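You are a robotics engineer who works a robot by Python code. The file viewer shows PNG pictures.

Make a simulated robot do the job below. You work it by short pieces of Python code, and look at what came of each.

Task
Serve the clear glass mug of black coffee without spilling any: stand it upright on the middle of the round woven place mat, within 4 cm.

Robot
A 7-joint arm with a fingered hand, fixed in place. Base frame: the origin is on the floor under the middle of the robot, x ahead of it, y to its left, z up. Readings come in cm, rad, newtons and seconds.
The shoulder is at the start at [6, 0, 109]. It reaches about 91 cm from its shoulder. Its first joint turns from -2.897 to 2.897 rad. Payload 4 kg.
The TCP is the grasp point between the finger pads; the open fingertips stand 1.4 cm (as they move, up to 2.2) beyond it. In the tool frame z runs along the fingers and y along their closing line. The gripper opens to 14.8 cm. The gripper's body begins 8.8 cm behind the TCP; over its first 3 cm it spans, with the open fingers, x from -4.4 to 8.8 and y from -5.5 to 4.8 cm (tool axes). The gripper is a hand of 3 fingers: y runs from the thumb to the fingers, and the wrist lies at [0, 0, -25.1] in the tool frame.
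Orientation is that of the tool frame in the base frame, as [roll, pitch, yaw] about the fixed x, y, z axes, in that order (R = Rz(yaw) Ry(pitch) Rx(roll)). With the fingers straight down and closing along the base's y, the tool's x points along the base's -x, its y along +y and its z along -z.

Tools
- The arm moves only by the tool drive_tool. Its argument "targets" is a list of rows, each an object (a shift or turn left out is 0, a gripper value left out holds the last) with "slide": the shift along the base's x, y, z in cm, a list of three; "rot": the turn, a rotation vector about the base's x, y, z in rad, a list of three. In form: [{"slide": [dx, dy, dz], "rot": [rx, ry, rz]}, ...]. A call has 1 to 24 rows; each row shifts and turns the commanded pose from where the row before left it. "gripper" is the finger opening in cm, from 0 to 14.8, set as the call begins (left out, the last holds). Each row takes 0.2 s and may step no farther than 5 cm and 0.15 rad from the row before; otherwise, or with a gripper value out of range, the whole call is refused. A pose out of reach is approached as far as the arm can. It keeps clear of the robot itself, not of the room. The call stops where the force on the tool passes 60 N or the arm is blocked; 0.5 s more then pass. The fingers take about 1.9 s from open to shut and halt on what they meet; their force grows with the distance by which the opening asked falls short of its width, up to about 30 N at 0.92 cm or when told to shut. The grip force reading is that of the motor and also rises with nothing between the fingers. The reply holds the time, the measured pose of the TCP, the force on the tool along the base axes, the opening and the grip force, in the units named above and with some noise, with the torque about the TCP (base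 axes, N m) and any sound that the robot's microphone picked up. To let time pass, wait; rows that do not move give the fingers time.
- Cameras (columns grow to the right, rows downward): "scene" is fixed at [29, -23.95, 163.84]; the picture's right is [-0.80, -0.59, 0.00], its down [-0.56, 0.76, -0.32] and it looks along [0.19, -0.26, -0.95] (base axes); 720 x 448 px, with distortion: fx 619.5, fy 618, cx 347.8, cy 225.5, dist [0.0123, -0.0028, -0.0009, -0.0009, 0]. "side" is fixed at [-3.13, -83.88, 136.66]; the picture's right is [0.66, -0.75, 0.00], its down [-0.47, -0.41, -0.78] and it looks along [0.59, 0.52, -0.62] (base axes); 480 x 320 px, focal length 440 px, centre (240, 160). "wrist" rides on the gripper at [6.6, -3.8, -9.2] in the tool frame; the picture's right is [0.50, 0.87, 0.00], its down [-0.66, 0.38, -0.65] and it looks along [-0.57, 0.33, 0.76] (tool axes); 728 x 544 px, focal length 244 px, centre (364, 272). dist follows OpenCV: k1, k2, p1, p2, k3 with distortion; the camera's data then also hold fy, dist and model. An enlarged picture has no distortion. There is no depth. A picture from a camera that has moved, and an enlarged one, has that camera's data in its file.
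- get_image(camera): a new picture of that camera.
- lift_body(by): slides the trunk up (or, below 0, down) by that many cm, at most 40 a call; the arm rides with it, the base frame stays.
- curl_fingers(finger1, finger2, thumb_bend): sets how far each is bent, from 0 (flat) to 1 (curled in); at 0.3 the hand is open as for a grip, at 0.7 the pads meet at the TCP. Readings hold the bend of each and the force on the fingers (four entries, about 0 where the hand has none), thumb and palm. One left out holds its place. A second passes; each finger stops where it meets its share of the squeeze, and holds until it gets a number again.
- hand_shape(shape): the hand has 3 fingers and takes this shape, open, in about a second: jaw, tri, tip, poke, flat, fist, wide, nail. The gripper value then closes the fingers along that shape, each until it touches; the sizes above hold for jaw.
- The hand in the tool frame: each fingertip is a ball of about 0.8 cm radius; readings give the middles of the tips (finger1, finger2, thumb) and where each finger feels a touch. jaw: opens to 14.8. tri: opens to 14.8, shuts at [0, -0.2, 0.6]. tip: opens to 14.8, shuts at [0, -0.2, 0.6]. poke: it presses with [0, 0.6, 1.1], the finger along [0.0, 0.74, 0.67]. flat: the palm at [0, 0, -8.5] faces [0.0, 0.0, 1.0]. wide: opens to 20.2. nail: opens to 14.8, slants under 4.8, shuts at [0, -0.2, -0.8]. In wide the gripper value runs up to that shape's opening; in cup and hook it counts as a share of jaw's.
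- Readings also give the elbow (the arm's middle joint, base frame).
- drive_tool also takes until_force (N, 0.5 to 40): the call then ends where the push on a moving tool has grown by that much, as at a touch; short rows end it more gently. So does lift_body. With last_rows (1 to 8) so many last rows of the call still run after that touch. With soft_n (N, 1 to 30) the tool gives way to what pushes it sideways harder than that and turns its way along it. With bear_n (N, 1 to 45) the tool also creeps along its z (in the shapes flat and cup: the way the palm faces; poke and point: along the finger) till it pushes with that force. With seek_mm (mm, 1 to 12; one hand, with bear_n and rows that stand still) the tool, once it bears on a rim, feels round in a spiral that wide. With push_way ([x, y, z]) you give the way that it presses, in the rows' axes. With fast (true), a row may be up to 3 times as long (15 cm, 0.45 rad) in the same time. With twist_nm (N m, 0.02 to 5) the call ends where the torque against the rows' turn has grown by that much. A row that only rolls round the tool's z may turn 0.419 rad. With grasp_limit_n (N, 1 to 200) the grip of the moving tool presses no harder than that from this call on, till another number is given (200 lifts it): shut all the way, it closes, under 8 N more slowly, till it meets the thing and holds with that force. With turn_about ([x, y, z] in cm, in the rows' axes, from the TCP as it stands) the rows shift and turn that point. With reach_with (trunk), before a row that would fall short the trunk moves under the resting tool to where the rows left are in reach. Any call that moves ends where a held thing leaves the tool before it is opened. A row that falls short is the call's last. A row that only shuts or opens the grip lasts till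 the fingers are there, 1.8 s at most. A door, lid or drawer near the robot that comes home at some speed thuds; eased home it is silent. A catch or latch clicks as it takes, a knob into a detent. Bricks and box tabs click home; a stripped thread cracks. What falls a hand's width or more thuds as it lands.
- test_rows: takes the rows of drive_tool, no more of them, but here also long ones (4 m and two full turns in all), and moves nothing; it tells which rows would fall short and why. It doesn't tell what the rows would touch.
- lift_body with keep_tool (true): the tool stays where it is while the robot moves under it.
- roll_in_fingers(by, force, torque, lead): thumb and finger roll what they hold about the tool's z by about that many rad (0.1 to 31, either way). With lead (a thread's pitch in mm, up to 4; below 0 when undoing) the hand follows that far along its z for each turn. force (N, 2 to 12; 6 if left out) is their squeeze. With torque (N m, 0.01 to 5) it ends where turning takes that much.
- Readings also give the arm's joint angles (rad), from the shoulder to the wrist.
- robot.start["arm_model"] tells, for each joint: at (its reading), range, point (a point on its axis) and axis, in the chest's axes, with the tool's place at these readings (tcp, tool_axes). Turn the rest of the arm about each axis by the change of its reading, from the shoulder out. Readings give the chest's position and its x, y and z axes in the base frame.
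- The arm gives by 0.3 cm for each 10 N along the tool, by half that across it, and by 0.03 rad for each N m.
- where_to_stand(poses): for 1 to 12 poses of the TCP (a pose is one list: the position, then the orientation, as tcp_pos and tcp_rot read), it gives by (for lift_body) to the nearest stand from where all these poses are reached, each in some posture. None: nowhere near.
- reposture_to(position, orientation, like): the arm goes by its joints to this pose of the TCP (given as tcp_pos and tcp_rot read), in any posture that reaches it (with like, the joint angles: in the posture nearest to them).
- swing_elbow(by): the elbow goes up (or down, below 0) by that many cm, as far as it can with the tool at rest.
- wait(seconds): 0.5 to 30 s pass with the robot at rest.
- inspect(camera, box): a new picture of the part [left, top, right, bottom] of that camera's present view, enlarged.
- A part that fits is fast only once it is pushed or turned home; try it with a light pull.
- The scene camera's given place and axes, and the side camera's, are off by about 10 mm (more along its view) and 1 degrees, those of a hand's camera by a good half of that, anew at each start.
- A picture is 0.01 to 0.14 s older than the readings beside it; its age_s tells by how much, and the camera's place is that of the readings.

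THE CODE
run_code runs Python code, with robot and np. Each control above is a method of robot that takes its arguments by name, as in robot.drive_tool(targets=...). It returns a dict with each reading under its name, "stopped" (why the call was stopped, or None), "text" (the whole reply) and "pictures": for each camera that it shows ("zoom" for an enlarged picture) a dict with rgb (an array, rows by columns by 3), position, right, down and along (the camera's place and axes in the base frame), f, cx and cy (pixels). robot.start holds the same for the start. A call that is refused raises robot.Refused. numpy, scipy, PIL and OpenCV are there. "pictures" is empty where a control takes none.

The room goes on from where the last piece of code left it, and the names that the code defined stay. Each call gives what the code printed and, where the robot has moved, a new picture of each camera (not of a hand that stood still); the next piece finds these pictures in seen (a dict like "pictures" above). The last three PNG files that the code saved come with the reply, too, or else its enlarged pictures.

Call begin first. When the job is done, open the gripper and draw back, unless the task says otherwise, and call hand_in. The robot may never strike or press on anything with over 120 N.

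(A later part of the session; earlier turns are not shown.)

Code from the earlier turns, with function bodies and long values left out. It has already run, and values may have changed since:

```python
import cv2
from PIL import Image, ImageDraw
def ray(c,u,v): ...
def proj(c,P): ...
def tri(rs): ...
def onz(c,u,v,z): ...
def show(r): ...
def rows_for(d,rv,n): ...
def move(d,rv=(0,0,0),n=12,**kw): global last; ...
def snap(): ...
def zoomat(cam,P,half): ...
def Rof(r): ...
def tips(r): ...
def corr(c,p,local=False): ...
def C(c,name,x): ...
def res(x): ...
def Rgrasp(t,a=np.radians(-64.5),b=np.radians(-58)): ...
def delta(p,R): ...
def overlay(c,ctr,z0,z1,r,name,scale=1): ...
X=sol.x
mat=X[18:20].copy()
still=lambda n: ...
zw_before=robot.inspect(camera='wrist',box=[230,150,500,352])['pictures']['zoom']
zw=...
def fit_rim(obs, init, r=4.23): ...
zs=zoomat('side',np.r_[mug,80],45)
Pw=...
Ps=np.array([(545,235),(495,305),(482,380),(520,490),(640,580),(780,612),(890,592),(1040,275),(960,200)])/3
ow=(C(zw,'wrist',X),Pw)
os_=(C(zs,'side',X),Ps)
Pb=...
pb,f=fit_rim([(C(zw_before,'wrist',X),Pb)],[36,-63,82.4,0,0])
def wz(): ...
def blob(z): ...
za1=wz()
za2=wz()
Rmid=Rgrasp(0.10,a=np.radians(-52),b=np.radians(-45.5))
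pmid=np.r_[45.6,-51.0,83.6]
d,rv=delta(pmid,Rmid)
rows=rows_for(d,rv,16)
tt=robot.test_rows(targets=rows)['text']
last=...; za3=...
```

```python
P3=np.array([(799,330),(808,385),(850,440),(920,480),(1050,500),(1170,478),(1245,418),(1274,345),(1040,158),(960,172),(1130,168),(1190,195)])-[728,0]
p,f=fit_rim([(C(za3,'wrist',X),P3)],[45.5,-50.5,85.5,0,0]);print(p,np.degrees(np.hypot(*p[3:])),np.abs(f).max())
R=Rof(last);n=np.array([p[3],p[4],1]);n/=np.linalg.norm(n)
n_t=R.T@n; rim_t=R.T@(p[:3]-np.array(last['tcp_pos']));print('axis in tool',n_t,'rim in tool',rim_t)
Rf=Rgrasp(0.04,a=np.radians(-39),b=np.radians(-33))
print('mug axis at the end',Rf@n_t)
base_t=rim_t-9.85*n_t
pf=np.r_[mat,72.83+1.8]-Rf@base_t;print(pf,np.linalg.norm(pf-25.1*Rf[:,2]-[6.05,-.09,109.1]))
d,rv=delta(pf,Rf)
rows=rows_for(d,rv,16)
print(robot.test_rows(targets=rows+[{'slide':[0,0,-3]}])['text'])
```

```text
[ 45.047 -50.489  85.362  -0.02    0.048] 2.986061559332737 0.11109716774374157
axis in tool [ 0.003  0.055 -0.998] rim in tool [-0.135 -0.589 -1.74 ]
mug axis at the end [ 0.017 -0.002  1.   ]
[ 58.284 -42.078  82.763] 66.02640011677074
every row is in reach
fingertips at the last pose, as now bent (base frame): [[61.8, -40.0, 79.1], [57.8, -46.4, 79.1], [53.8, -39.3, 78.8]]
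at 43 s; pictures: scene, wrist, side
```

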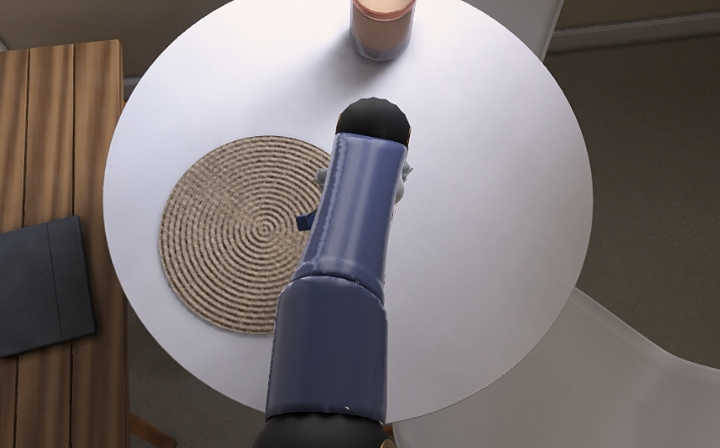

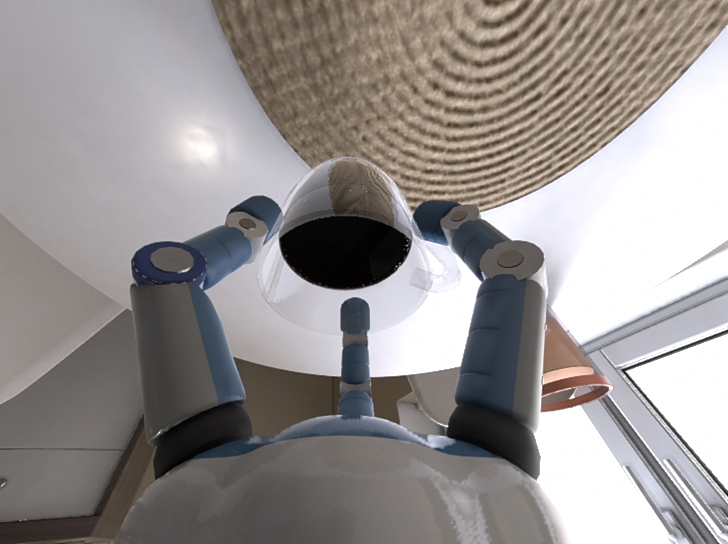

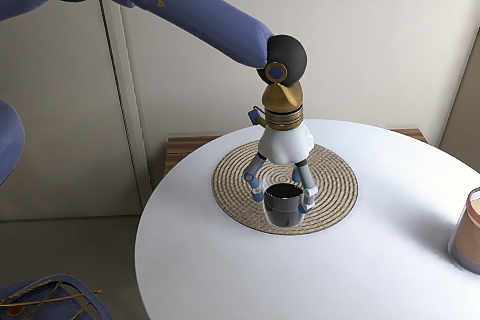

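```python
Rf=Rgrasp(0.055,a=np.radians(-31),b=np.radians(-33))
print('mug axis at the end',Rf@n_t)
pf=np.r_[mat+[-0.15,0.12],72.83+2.0]-Rf@base_t;print(pf,np.linalg.norm(pf-25.1*Rf[:,2]-[6.05,-.09,109.1]))
d,rv=delta(pf,Rf)
rows=rows_for(d,rv,18)
tt=robot.test_rows(targets=rows+[{'slide':[0,0,-3]}])['text'];print(tt)
if tt.startswith('every'):
    last=robot.drive_tool(targets=rows);print(last['text'])
    za4=wz();print(blob(za4))
    Image.fromarray(np.hstack([za3['rgb'],za4['rgb']])).save('z.png')
    zs=zoomat('side',np.r_[mat,77],50)
    Image.fromarray(zs['rgb']).resize((960,640),Image.BICUBIC).save('zs.png')
```

```text
mug axis at the end [0.001 0.001 1.   ]
[ 58.004 -41.932  82.975] 65.35012493796108
every row is in reach
fingertips at the last pose, as now bent (base frame): [[61.5, -39.8, 79.4], [57.5, -46.3, 79.3], [53.5, -39.2, 79.0]]
t: 46.5
tcp_pos: [57.7, -42.05, 83.08]
tcp_rot: [3.092, -0.007, 0.995]
force: [-0.1, 0.4, -5.1]
ft_torque: [-0.01, -0.01, 0.0]
gripper_width: 7.87
grasp_force: 15.0
shape: jaw
bend: [0.51, 0.51, 0.46]
finger forces: [10.5, 9.8, 0.0, 0.0, 18.4, 0.0]
fingertips: [[3.85, 1.85, 0.66], [-3.85, 1.91, 0.56], [0.02, -5.18, 0.66]]
touch: [[3.39, 1.58, 0.5], [-3.41, 1.66, 0.48], [-0.01, -4.79, 0.59]]
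joint angles: [0.586, 1.325, -0.363, 0.572, 0.384, 1.232, -0.22]
elbow: [33.31, -19.62, 114.34]
joints allow a turn about the tool's z of: [3.316, -2.967]
trunk travel left (down, up): [-52.5, 6.5]
chest position: [0.07, -0.07, 109.12]
chest axes: [[1.0, 0.0, -0.0004], [0.0, 1.0, 0.0003], [0.0004, -0.0003, 1.0]]
(array([  141,   177,   346,   200, 51520], dtype=int32), array([312.8, 272.2]))
at 47 s; pictures: scene, wrist, side, z.png, zs.png
```

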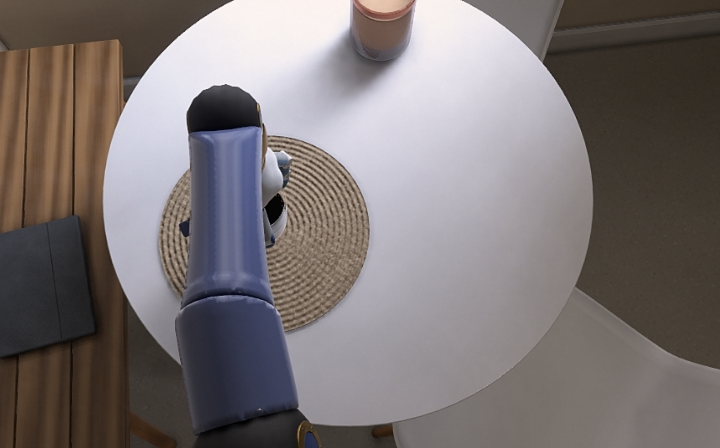

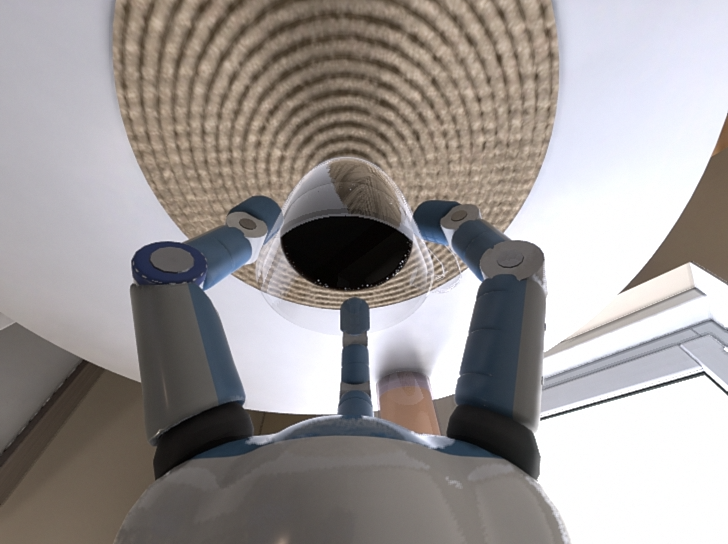

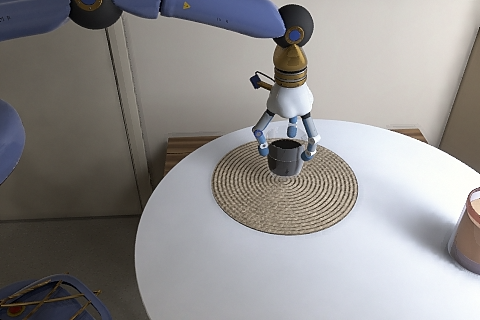

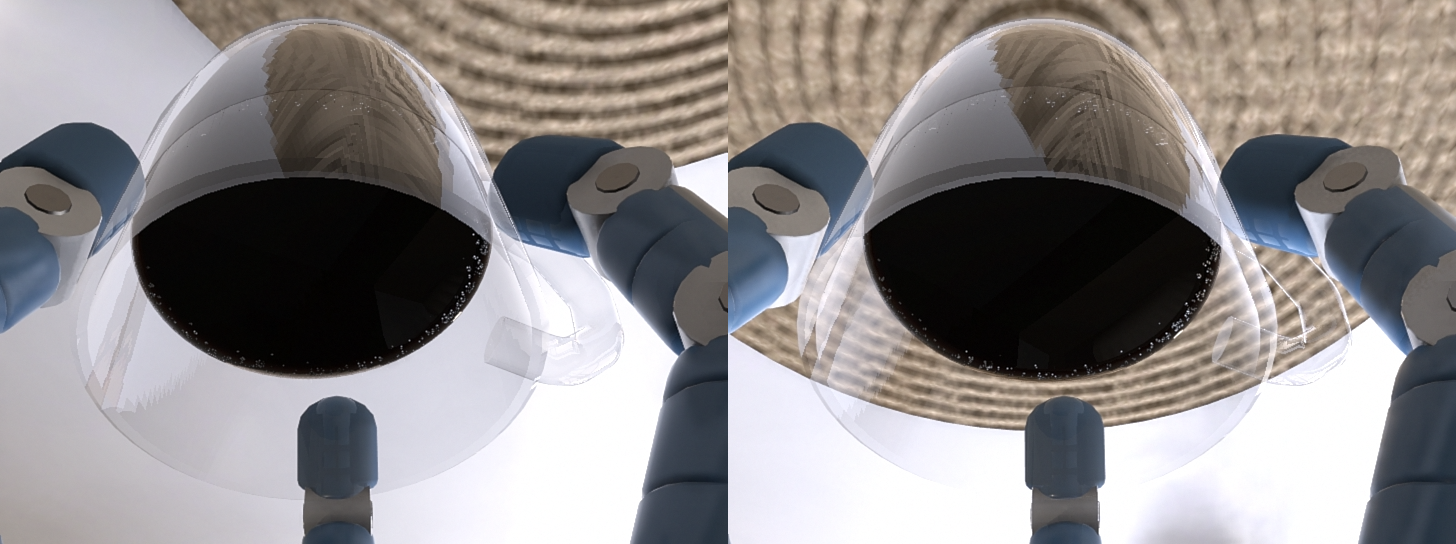

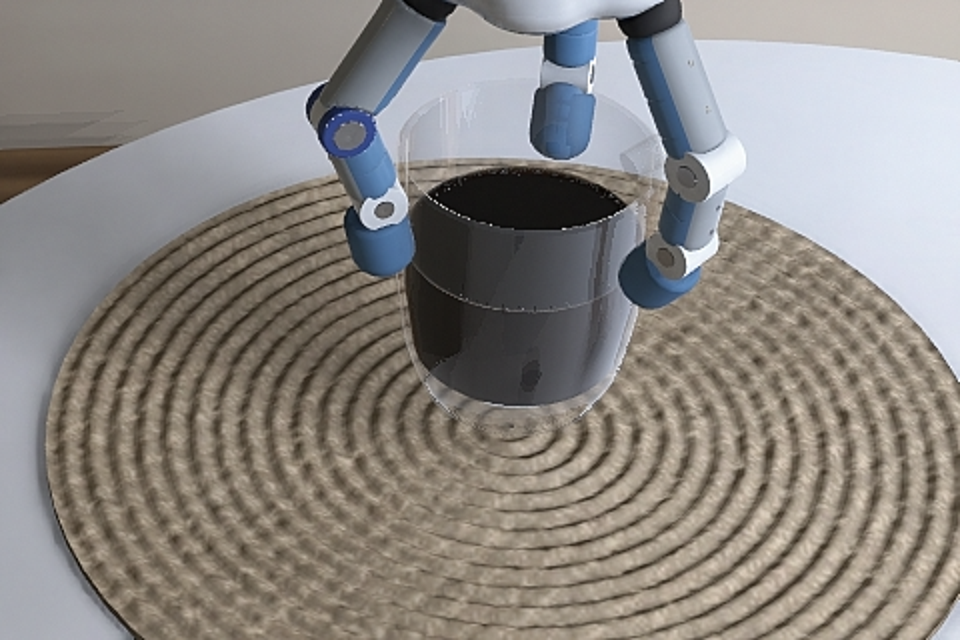

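```python
last=robot.drive_tool(targets=[{'slide':[0,0,-0.14]}]*24,until_force=3.5);print(last['text'])
last=robot.wait(seconds=0.8);print(last['text'])
za5=wz();print(blob(za5))
zs=zoomat('side',np.r_[mat,77],50)
Image.fromarray(zs['rgb']).resize((960,640),Image.BICUBIC).save('zs.png')
```

```text
t: 50.4
tcp_pos: [57.87, -42.07, 80.88]
tcp_rot: [3.092, -0.007, 0.995]
force: [-0.1, 0.0, -2.7]
ft_torque: [0.01, 0.03, -0.03]
gripper_width: 7.87
grasp_force: 15.0
shape: jaw
bend: [0.51, 0.51, 0.46]
finger forces: [10.7, 10.0, 0.0, 0.0, 18.5, 0.0]
fingertips: [[3.85, 1.85, 0.66], [-3.75, 1.89, 0.6], [0.02, -5.18, 0.66]]
touch: [[3.43, 1.57, 0.53], [-3.42, 1.58, 0.54], [0.04, -4.72, 0.57]]
joint angles: [0.593, 1.372, -0.358, 0.536, 0.384, 1.22, -0.213]
elbow: [33.01, -19.97, 112.32]
joints allow a turn about the tool's z of: [3.316, -2.967]
trunk travel left (down, up): [-52.7, 6.3]
chest position: [0.06, -0.06, 109.11]
chest axes: [[1.0, -0.0001, -0.0003], [0.0001, 1.0, 0.0002], [0.0003, -0.0002, 1.0]]
stopped in row 17: the force on the tool changed by as much as was asked; the commanded pose now lies on the row's line, as far along as the tool got
t: 51.2
tcp_pos: [57.88, -42.07, 80.88]
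tcp_rot: [3.092, -0.007, 0.995]
force: [-0.2, 0.4, -3.7]
mean force: [-0.11, 0.2, -3.43]
ft_torque: [-0.03, 0.07, -0.05]
gripper_width: 7.87
grasp_force: 14.9
shape: jaw
bend: [0.51, 0.51, 0.46]
finger forces: [10.8, 10.1, 0.1, 0.0, 18.6, 0.0]
fingertips: [[3.85, 1.85, 0.66], [-4.01, 1.91, 0.6], [0.02, -5.18, 0.66]]
touch: [[3.38, 1.58, 0.47], [-3.41, 1.56, 0.5], [0.0, -4.72, 0.59]]
joint angles: [0.593, 1.372, -0.358, 0.536, 0.384, 1.22, -0.213]
elbow: [33.01, -19.97, 112.32]
trunk travel left (down, up): [-52.7, 6.3]
chest position: [0.06, -0.06, 109.11]
chest axes: [[1.0, 0.0, -0.0003], [0.0, 1.0, 0.0002], [0.0003, -0.0002, 1.0]]
(array([  140,   177,   346,   200, 51723], dtype=int32), array([311.1, 271.9]))
at 51 s; pictures: scene, wrist, side, zs.png
```

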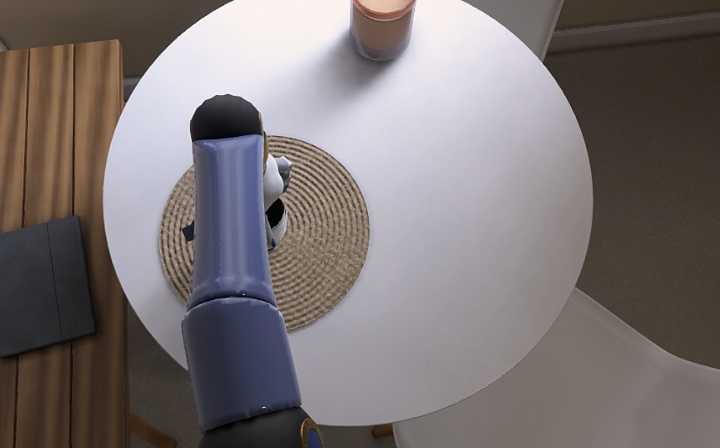

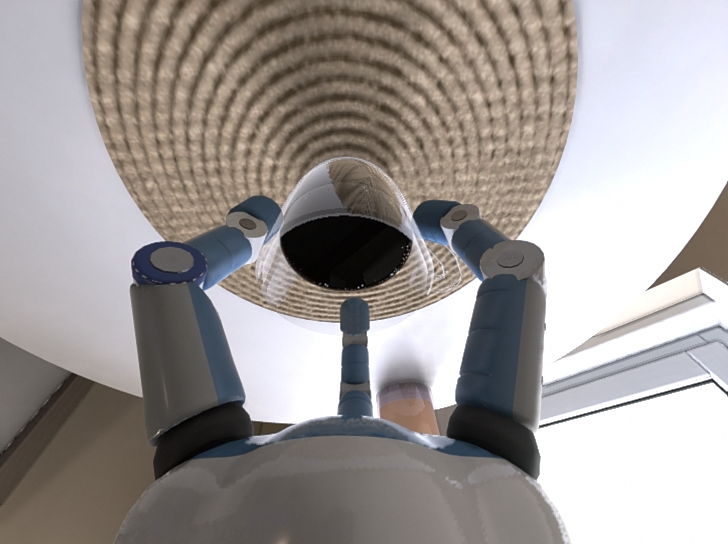

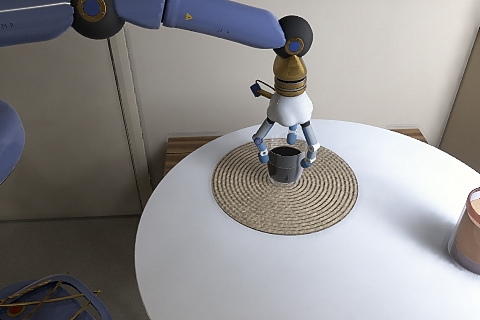

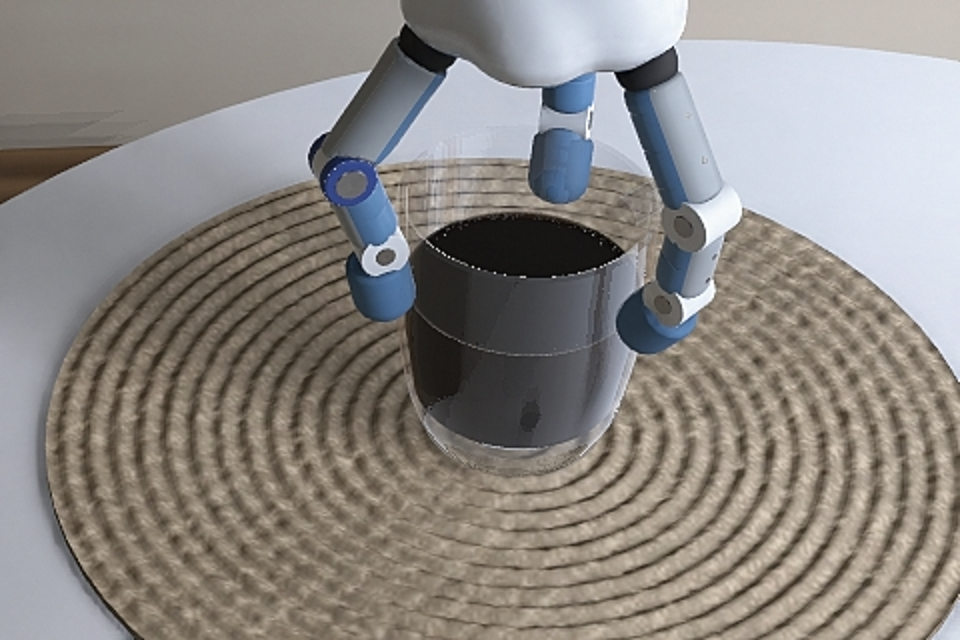

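```python
for i in range(4):
    last=robot.drive_tool(targets=[{'slide':[0,0,-0.04]}]*2+still(1))
    last=robot.wait(seconds=0.6)
    print(last['tcp_pos'],last.get('mean force'),last['force'],last['ft_torque'],last['finger forces'])
    if last.get('mean force',last['force'])[2]>-0.8: break
print(blob(wz()))
```

```text
[57.89, -42.06, 80.86] [-0.05, 0.08, -2.23] [-0.2, 0.3, -3.4] [0.02, 0.04, -0.02] [10.7, 9.9, 0.1, 0.0, 18.7, 0.1]
[57.9, -42.05, 80.83] [0.01, 0.27, 0.43] [0.7, 0.8, 0.3] [-0.01, 0.09, -0.04] [11.0, 10.0, 0.1, 0.1, 18.5, 0.0]
(array([  139,   176,   349,   202, 52589], dtype=int32), array([311.8, 272.4]))
at 54 s; pictures: scene, wrist, side, 106_zoom.png
```

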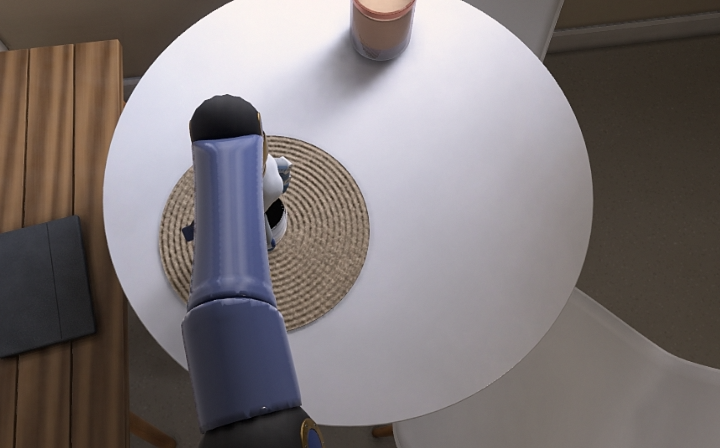

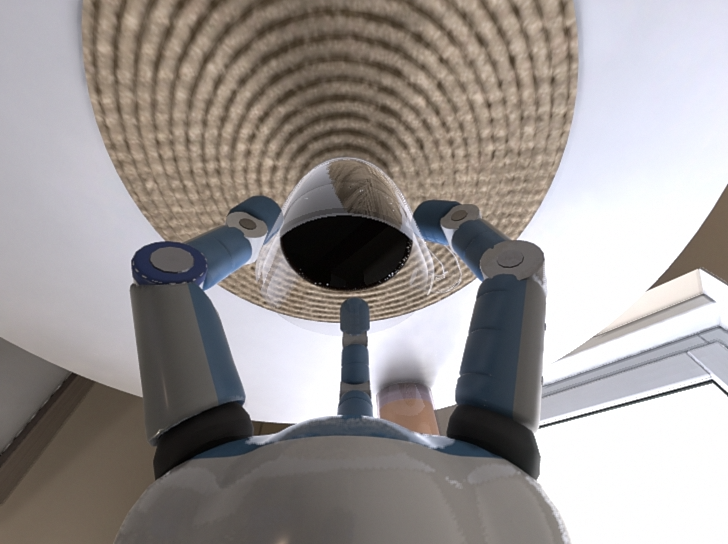

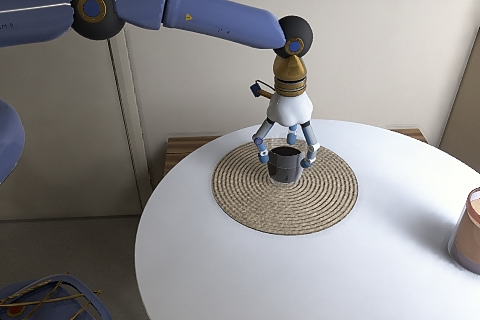

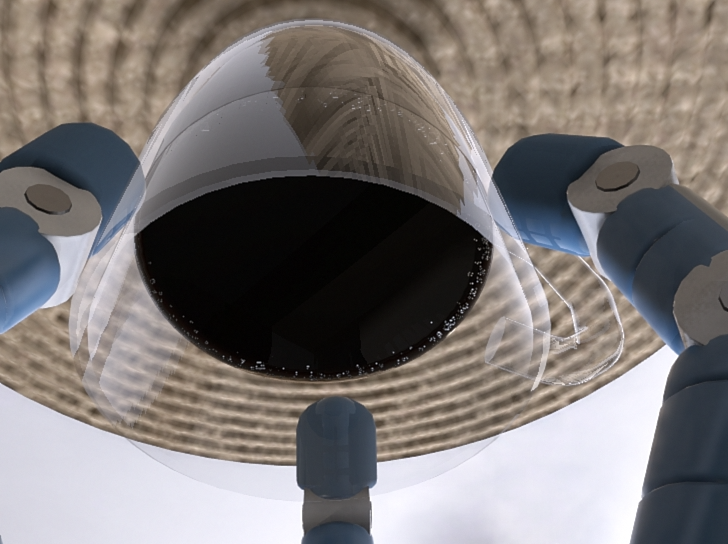

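```python
for kw in [dict(gripper=0,grasp_limit_n=5),dict(gripper=9.2),dict(gripper=14.0)]:
    last=robot.drive_tool(targets=still(5),**kw)
    print(kw,last['stopped'],last['gripper_width'],last.get('mean force'),last['finger forces'],last['fingertips'],blob(wz()))
print(last['text'])
```

```text
{'gripper': 0, 'grasp_limit_n': 5} None 7.96 [-0.3, 0.7, 0.29] [3.1, 2.7, 0.0, 0.0, 6.6, 0.1] [[3.84, 2.22, 0.59], [-3.99, 2.13, 0.58], [-0.01, -5.09, 0.59]] (array([  148,   180,   346,   200, 51448], dtype=int32), array([320.2, 275.4]))
{'gripper': 9.2} None 9.24 [-0.26, 0.25, -0.26] [0.0, 0.0, 0.1, 0.0, 0.0, 0.0] [[4.73, 2.66, 0.56], [-4.61, 2.73, 0.62], [0.04, -5.38, 0.64]] (array([  148,   179,   346,   200, 50601], dtype=int32), array([318.3, 273.5]))
{'gripper': 14.0} None 14.08 [-0.18, -0.18, 0.16] [0.0, 0.0, 0.1, 0.1, 0.0, 0.0] [[6.82, 3.93, 0.59], [-6.83, 3.89, 0.57], [0.05, -7.74, 0.61]] (array([  146,   180,   351,   200, 51491], dtype=int32), array([319.3, 274.7]))
t: 59.6
tcp_pos: [57.9, -42.05, 80.86]
tcp_rot: [3.09, -0.005, 0.997]
force: [0.0, -0.1, -0.6]
mean force: [-0.18, -0.18, 0.16]
ft_torque: [-0.01, -0.04, 0.01]
gripper_width: 14.08
grasp_force: 0.0
shape: jaw
bend: [0.32, 0.32, 0.32]
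finger forces: [0.0, 0.0, 0.1, 0.1, 0.0, 0.0]
fingertips: [[6.82, 3.93, 0.59], [-6.83, 3.89, 0.57], [0.05, -7.74, 0.61]]
joint angles: [0.593, 1.374, -0.356, 0.536, 0.384, 1.218, -0.213]
elbow: [33.3, -19.83, 112.48]
joints allow a turn about the tool's z of: [3.316, -2.967]
trunk travel left (down, up): [-52.7, 6.3]
chest position: [0.04, -0.05, 109.12]
chest axes: [[1.0, 0.0, -0.0001], [0.0, 1.0, 0.0001], [0.0001, -0.0001, 1.0]]
at 60 s; pictures: scene, wrist, side, 109_zoom.png, 111_zoom.png, 113_zoom.png
```

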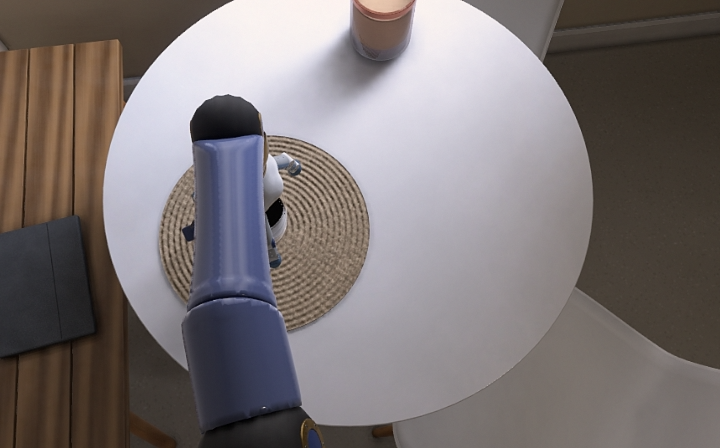

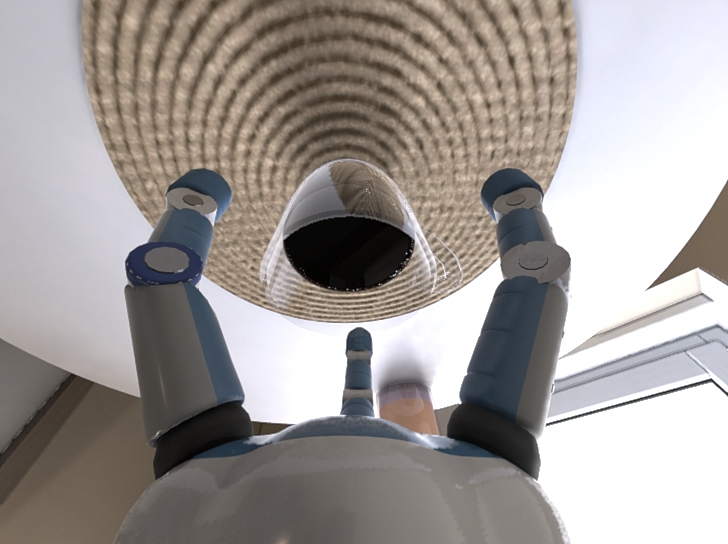

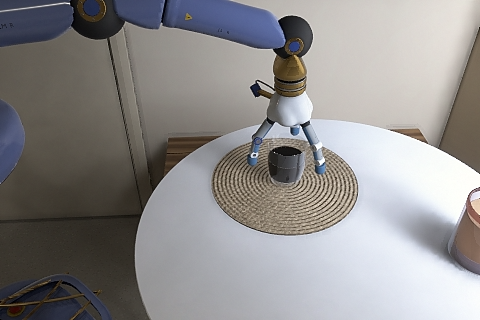

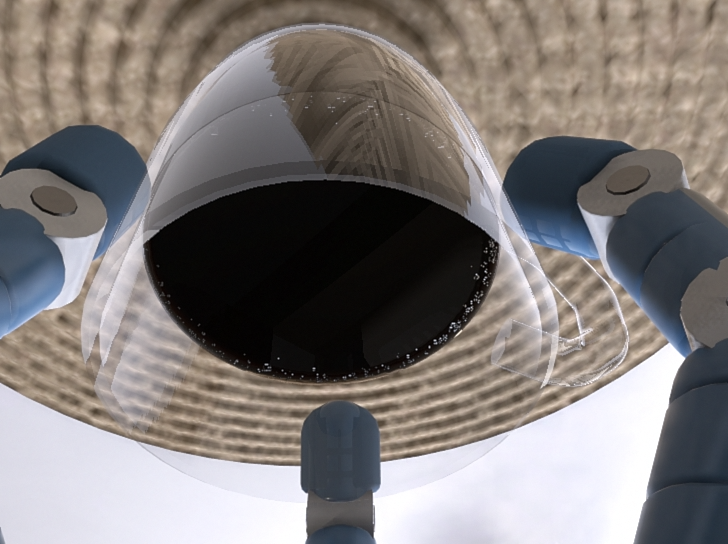

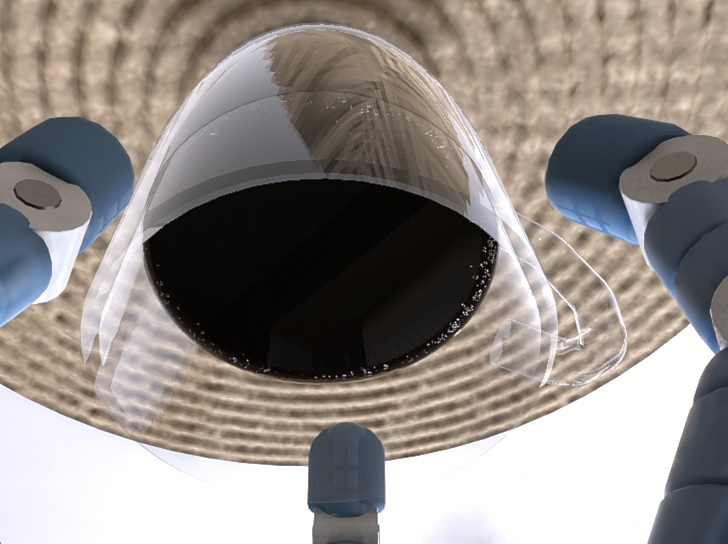

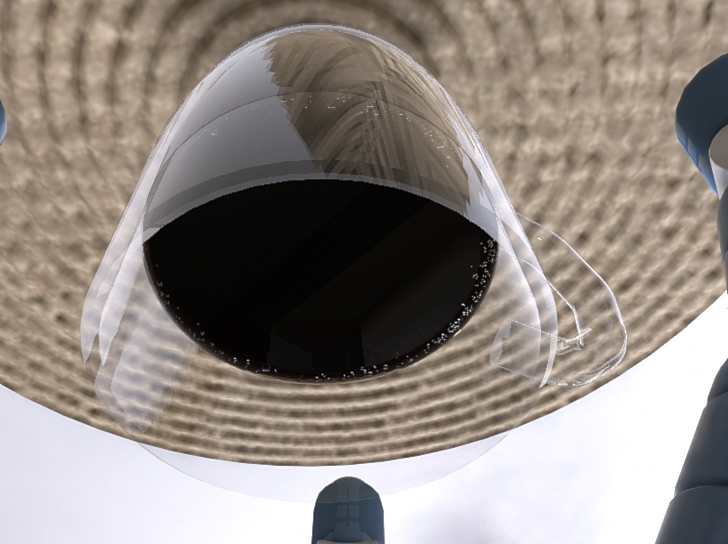

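```python
r=move([-0.6,0.45,10],n=12,until_force=4);print(r['stopped'],r['tcp_pos'],r['force'])
if r['stopped'] is None and r['tcp_pos'][2]>89:
    r=move([-16,24,11],n=18);print(r['stopped'],r['tcp_pos'])
    last=robot.wait(seconds=2)
    f1=zoomat('scene',np.r_[mat,77],60);f2=zoomat('side',np.r_[mat,77],45)
    overlay(C(f1,'scene',X),mat,82.7,82.7,4.23,'f1.png',2)
    overlay(C(f2,'side',X),mat,82.7,82.7,4.23,'f2.png',2)
```

```text
None [57.38, -41.52, 90.77] [-0.3, 0.9, 0.0]
None [41.23, -17.75, 101.83]
at 70 s; pictures: scene, wrist, side, f1.png, f2.png
```

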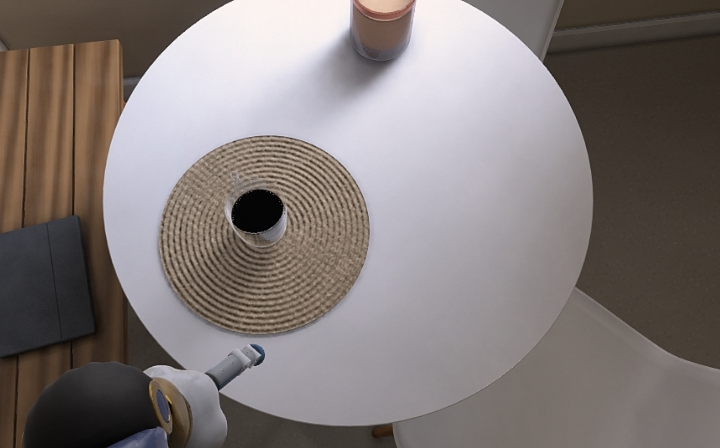

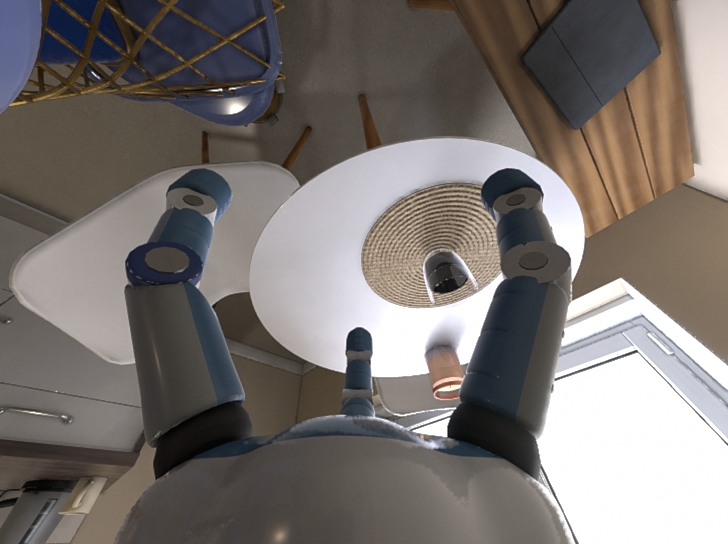

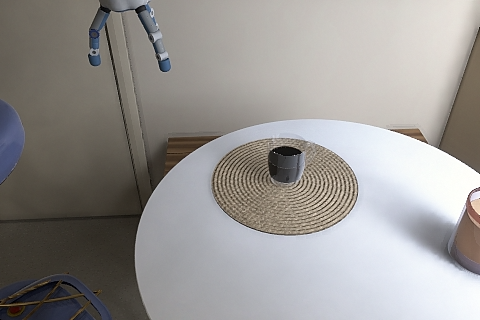

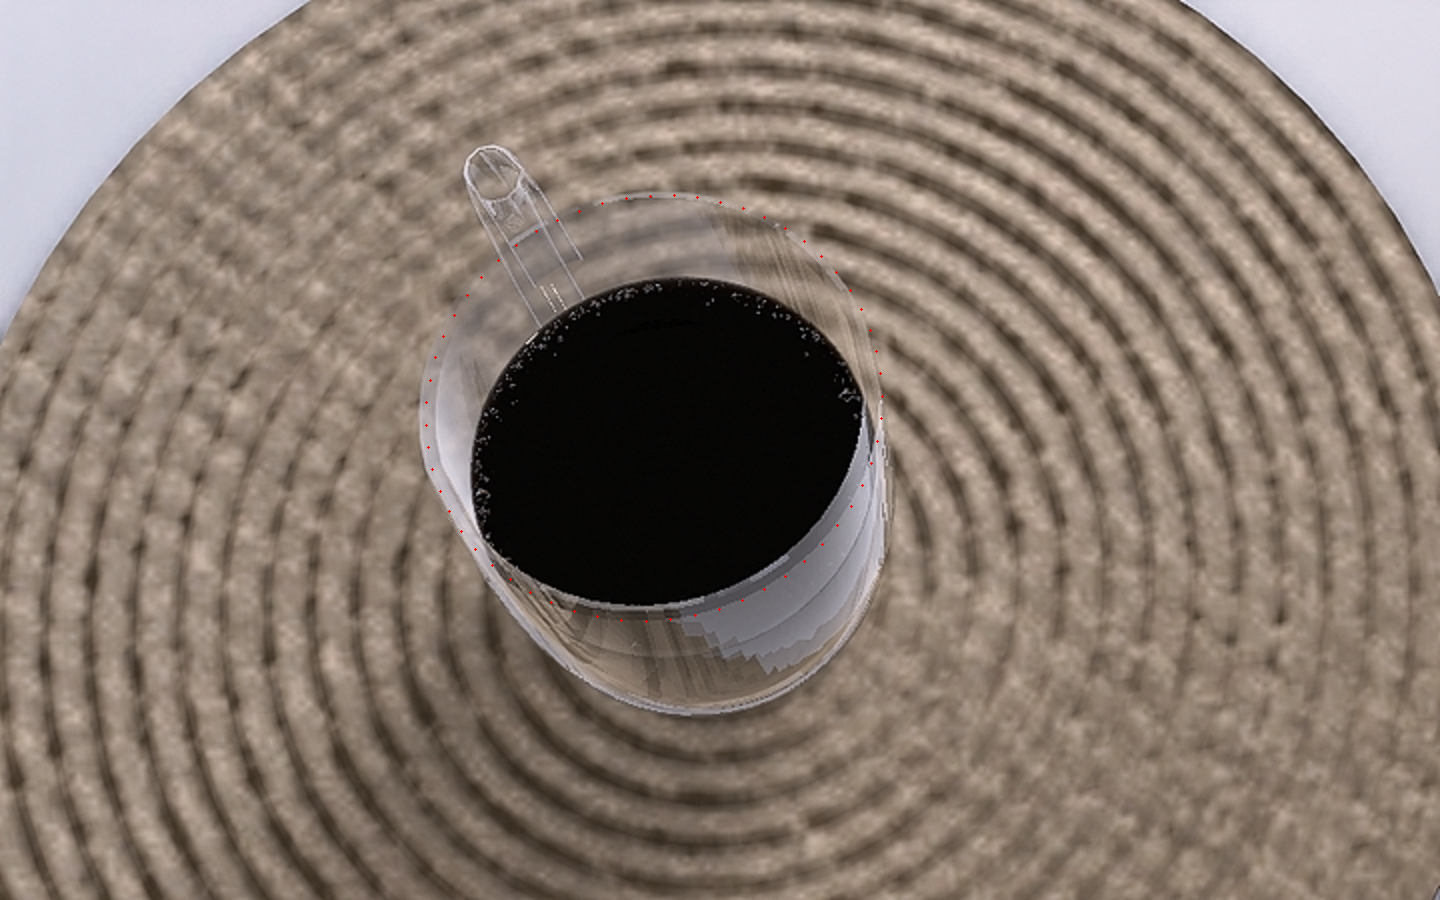

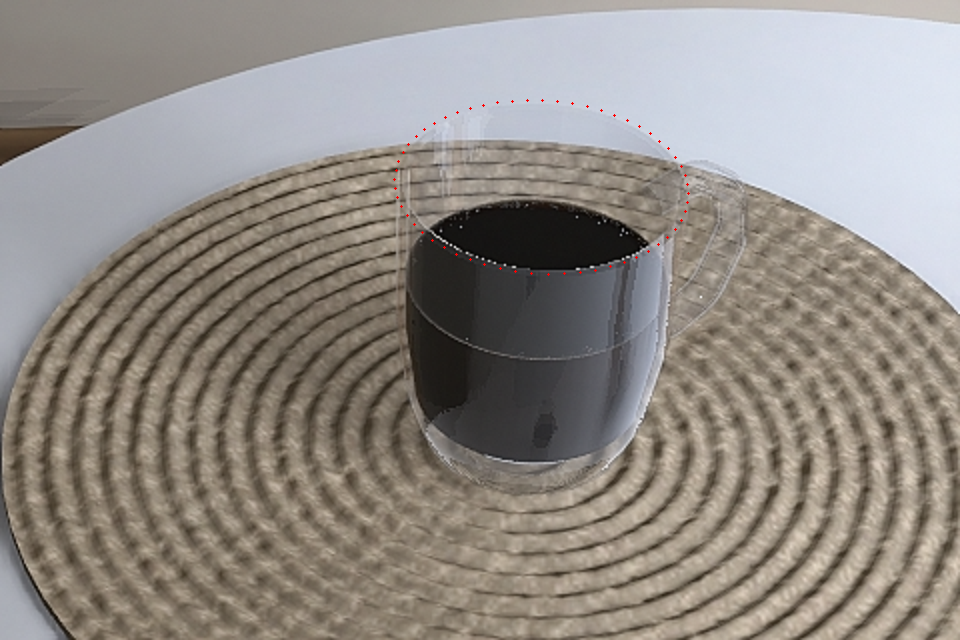

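Request:
hand_in()

```text
Handed in.
```

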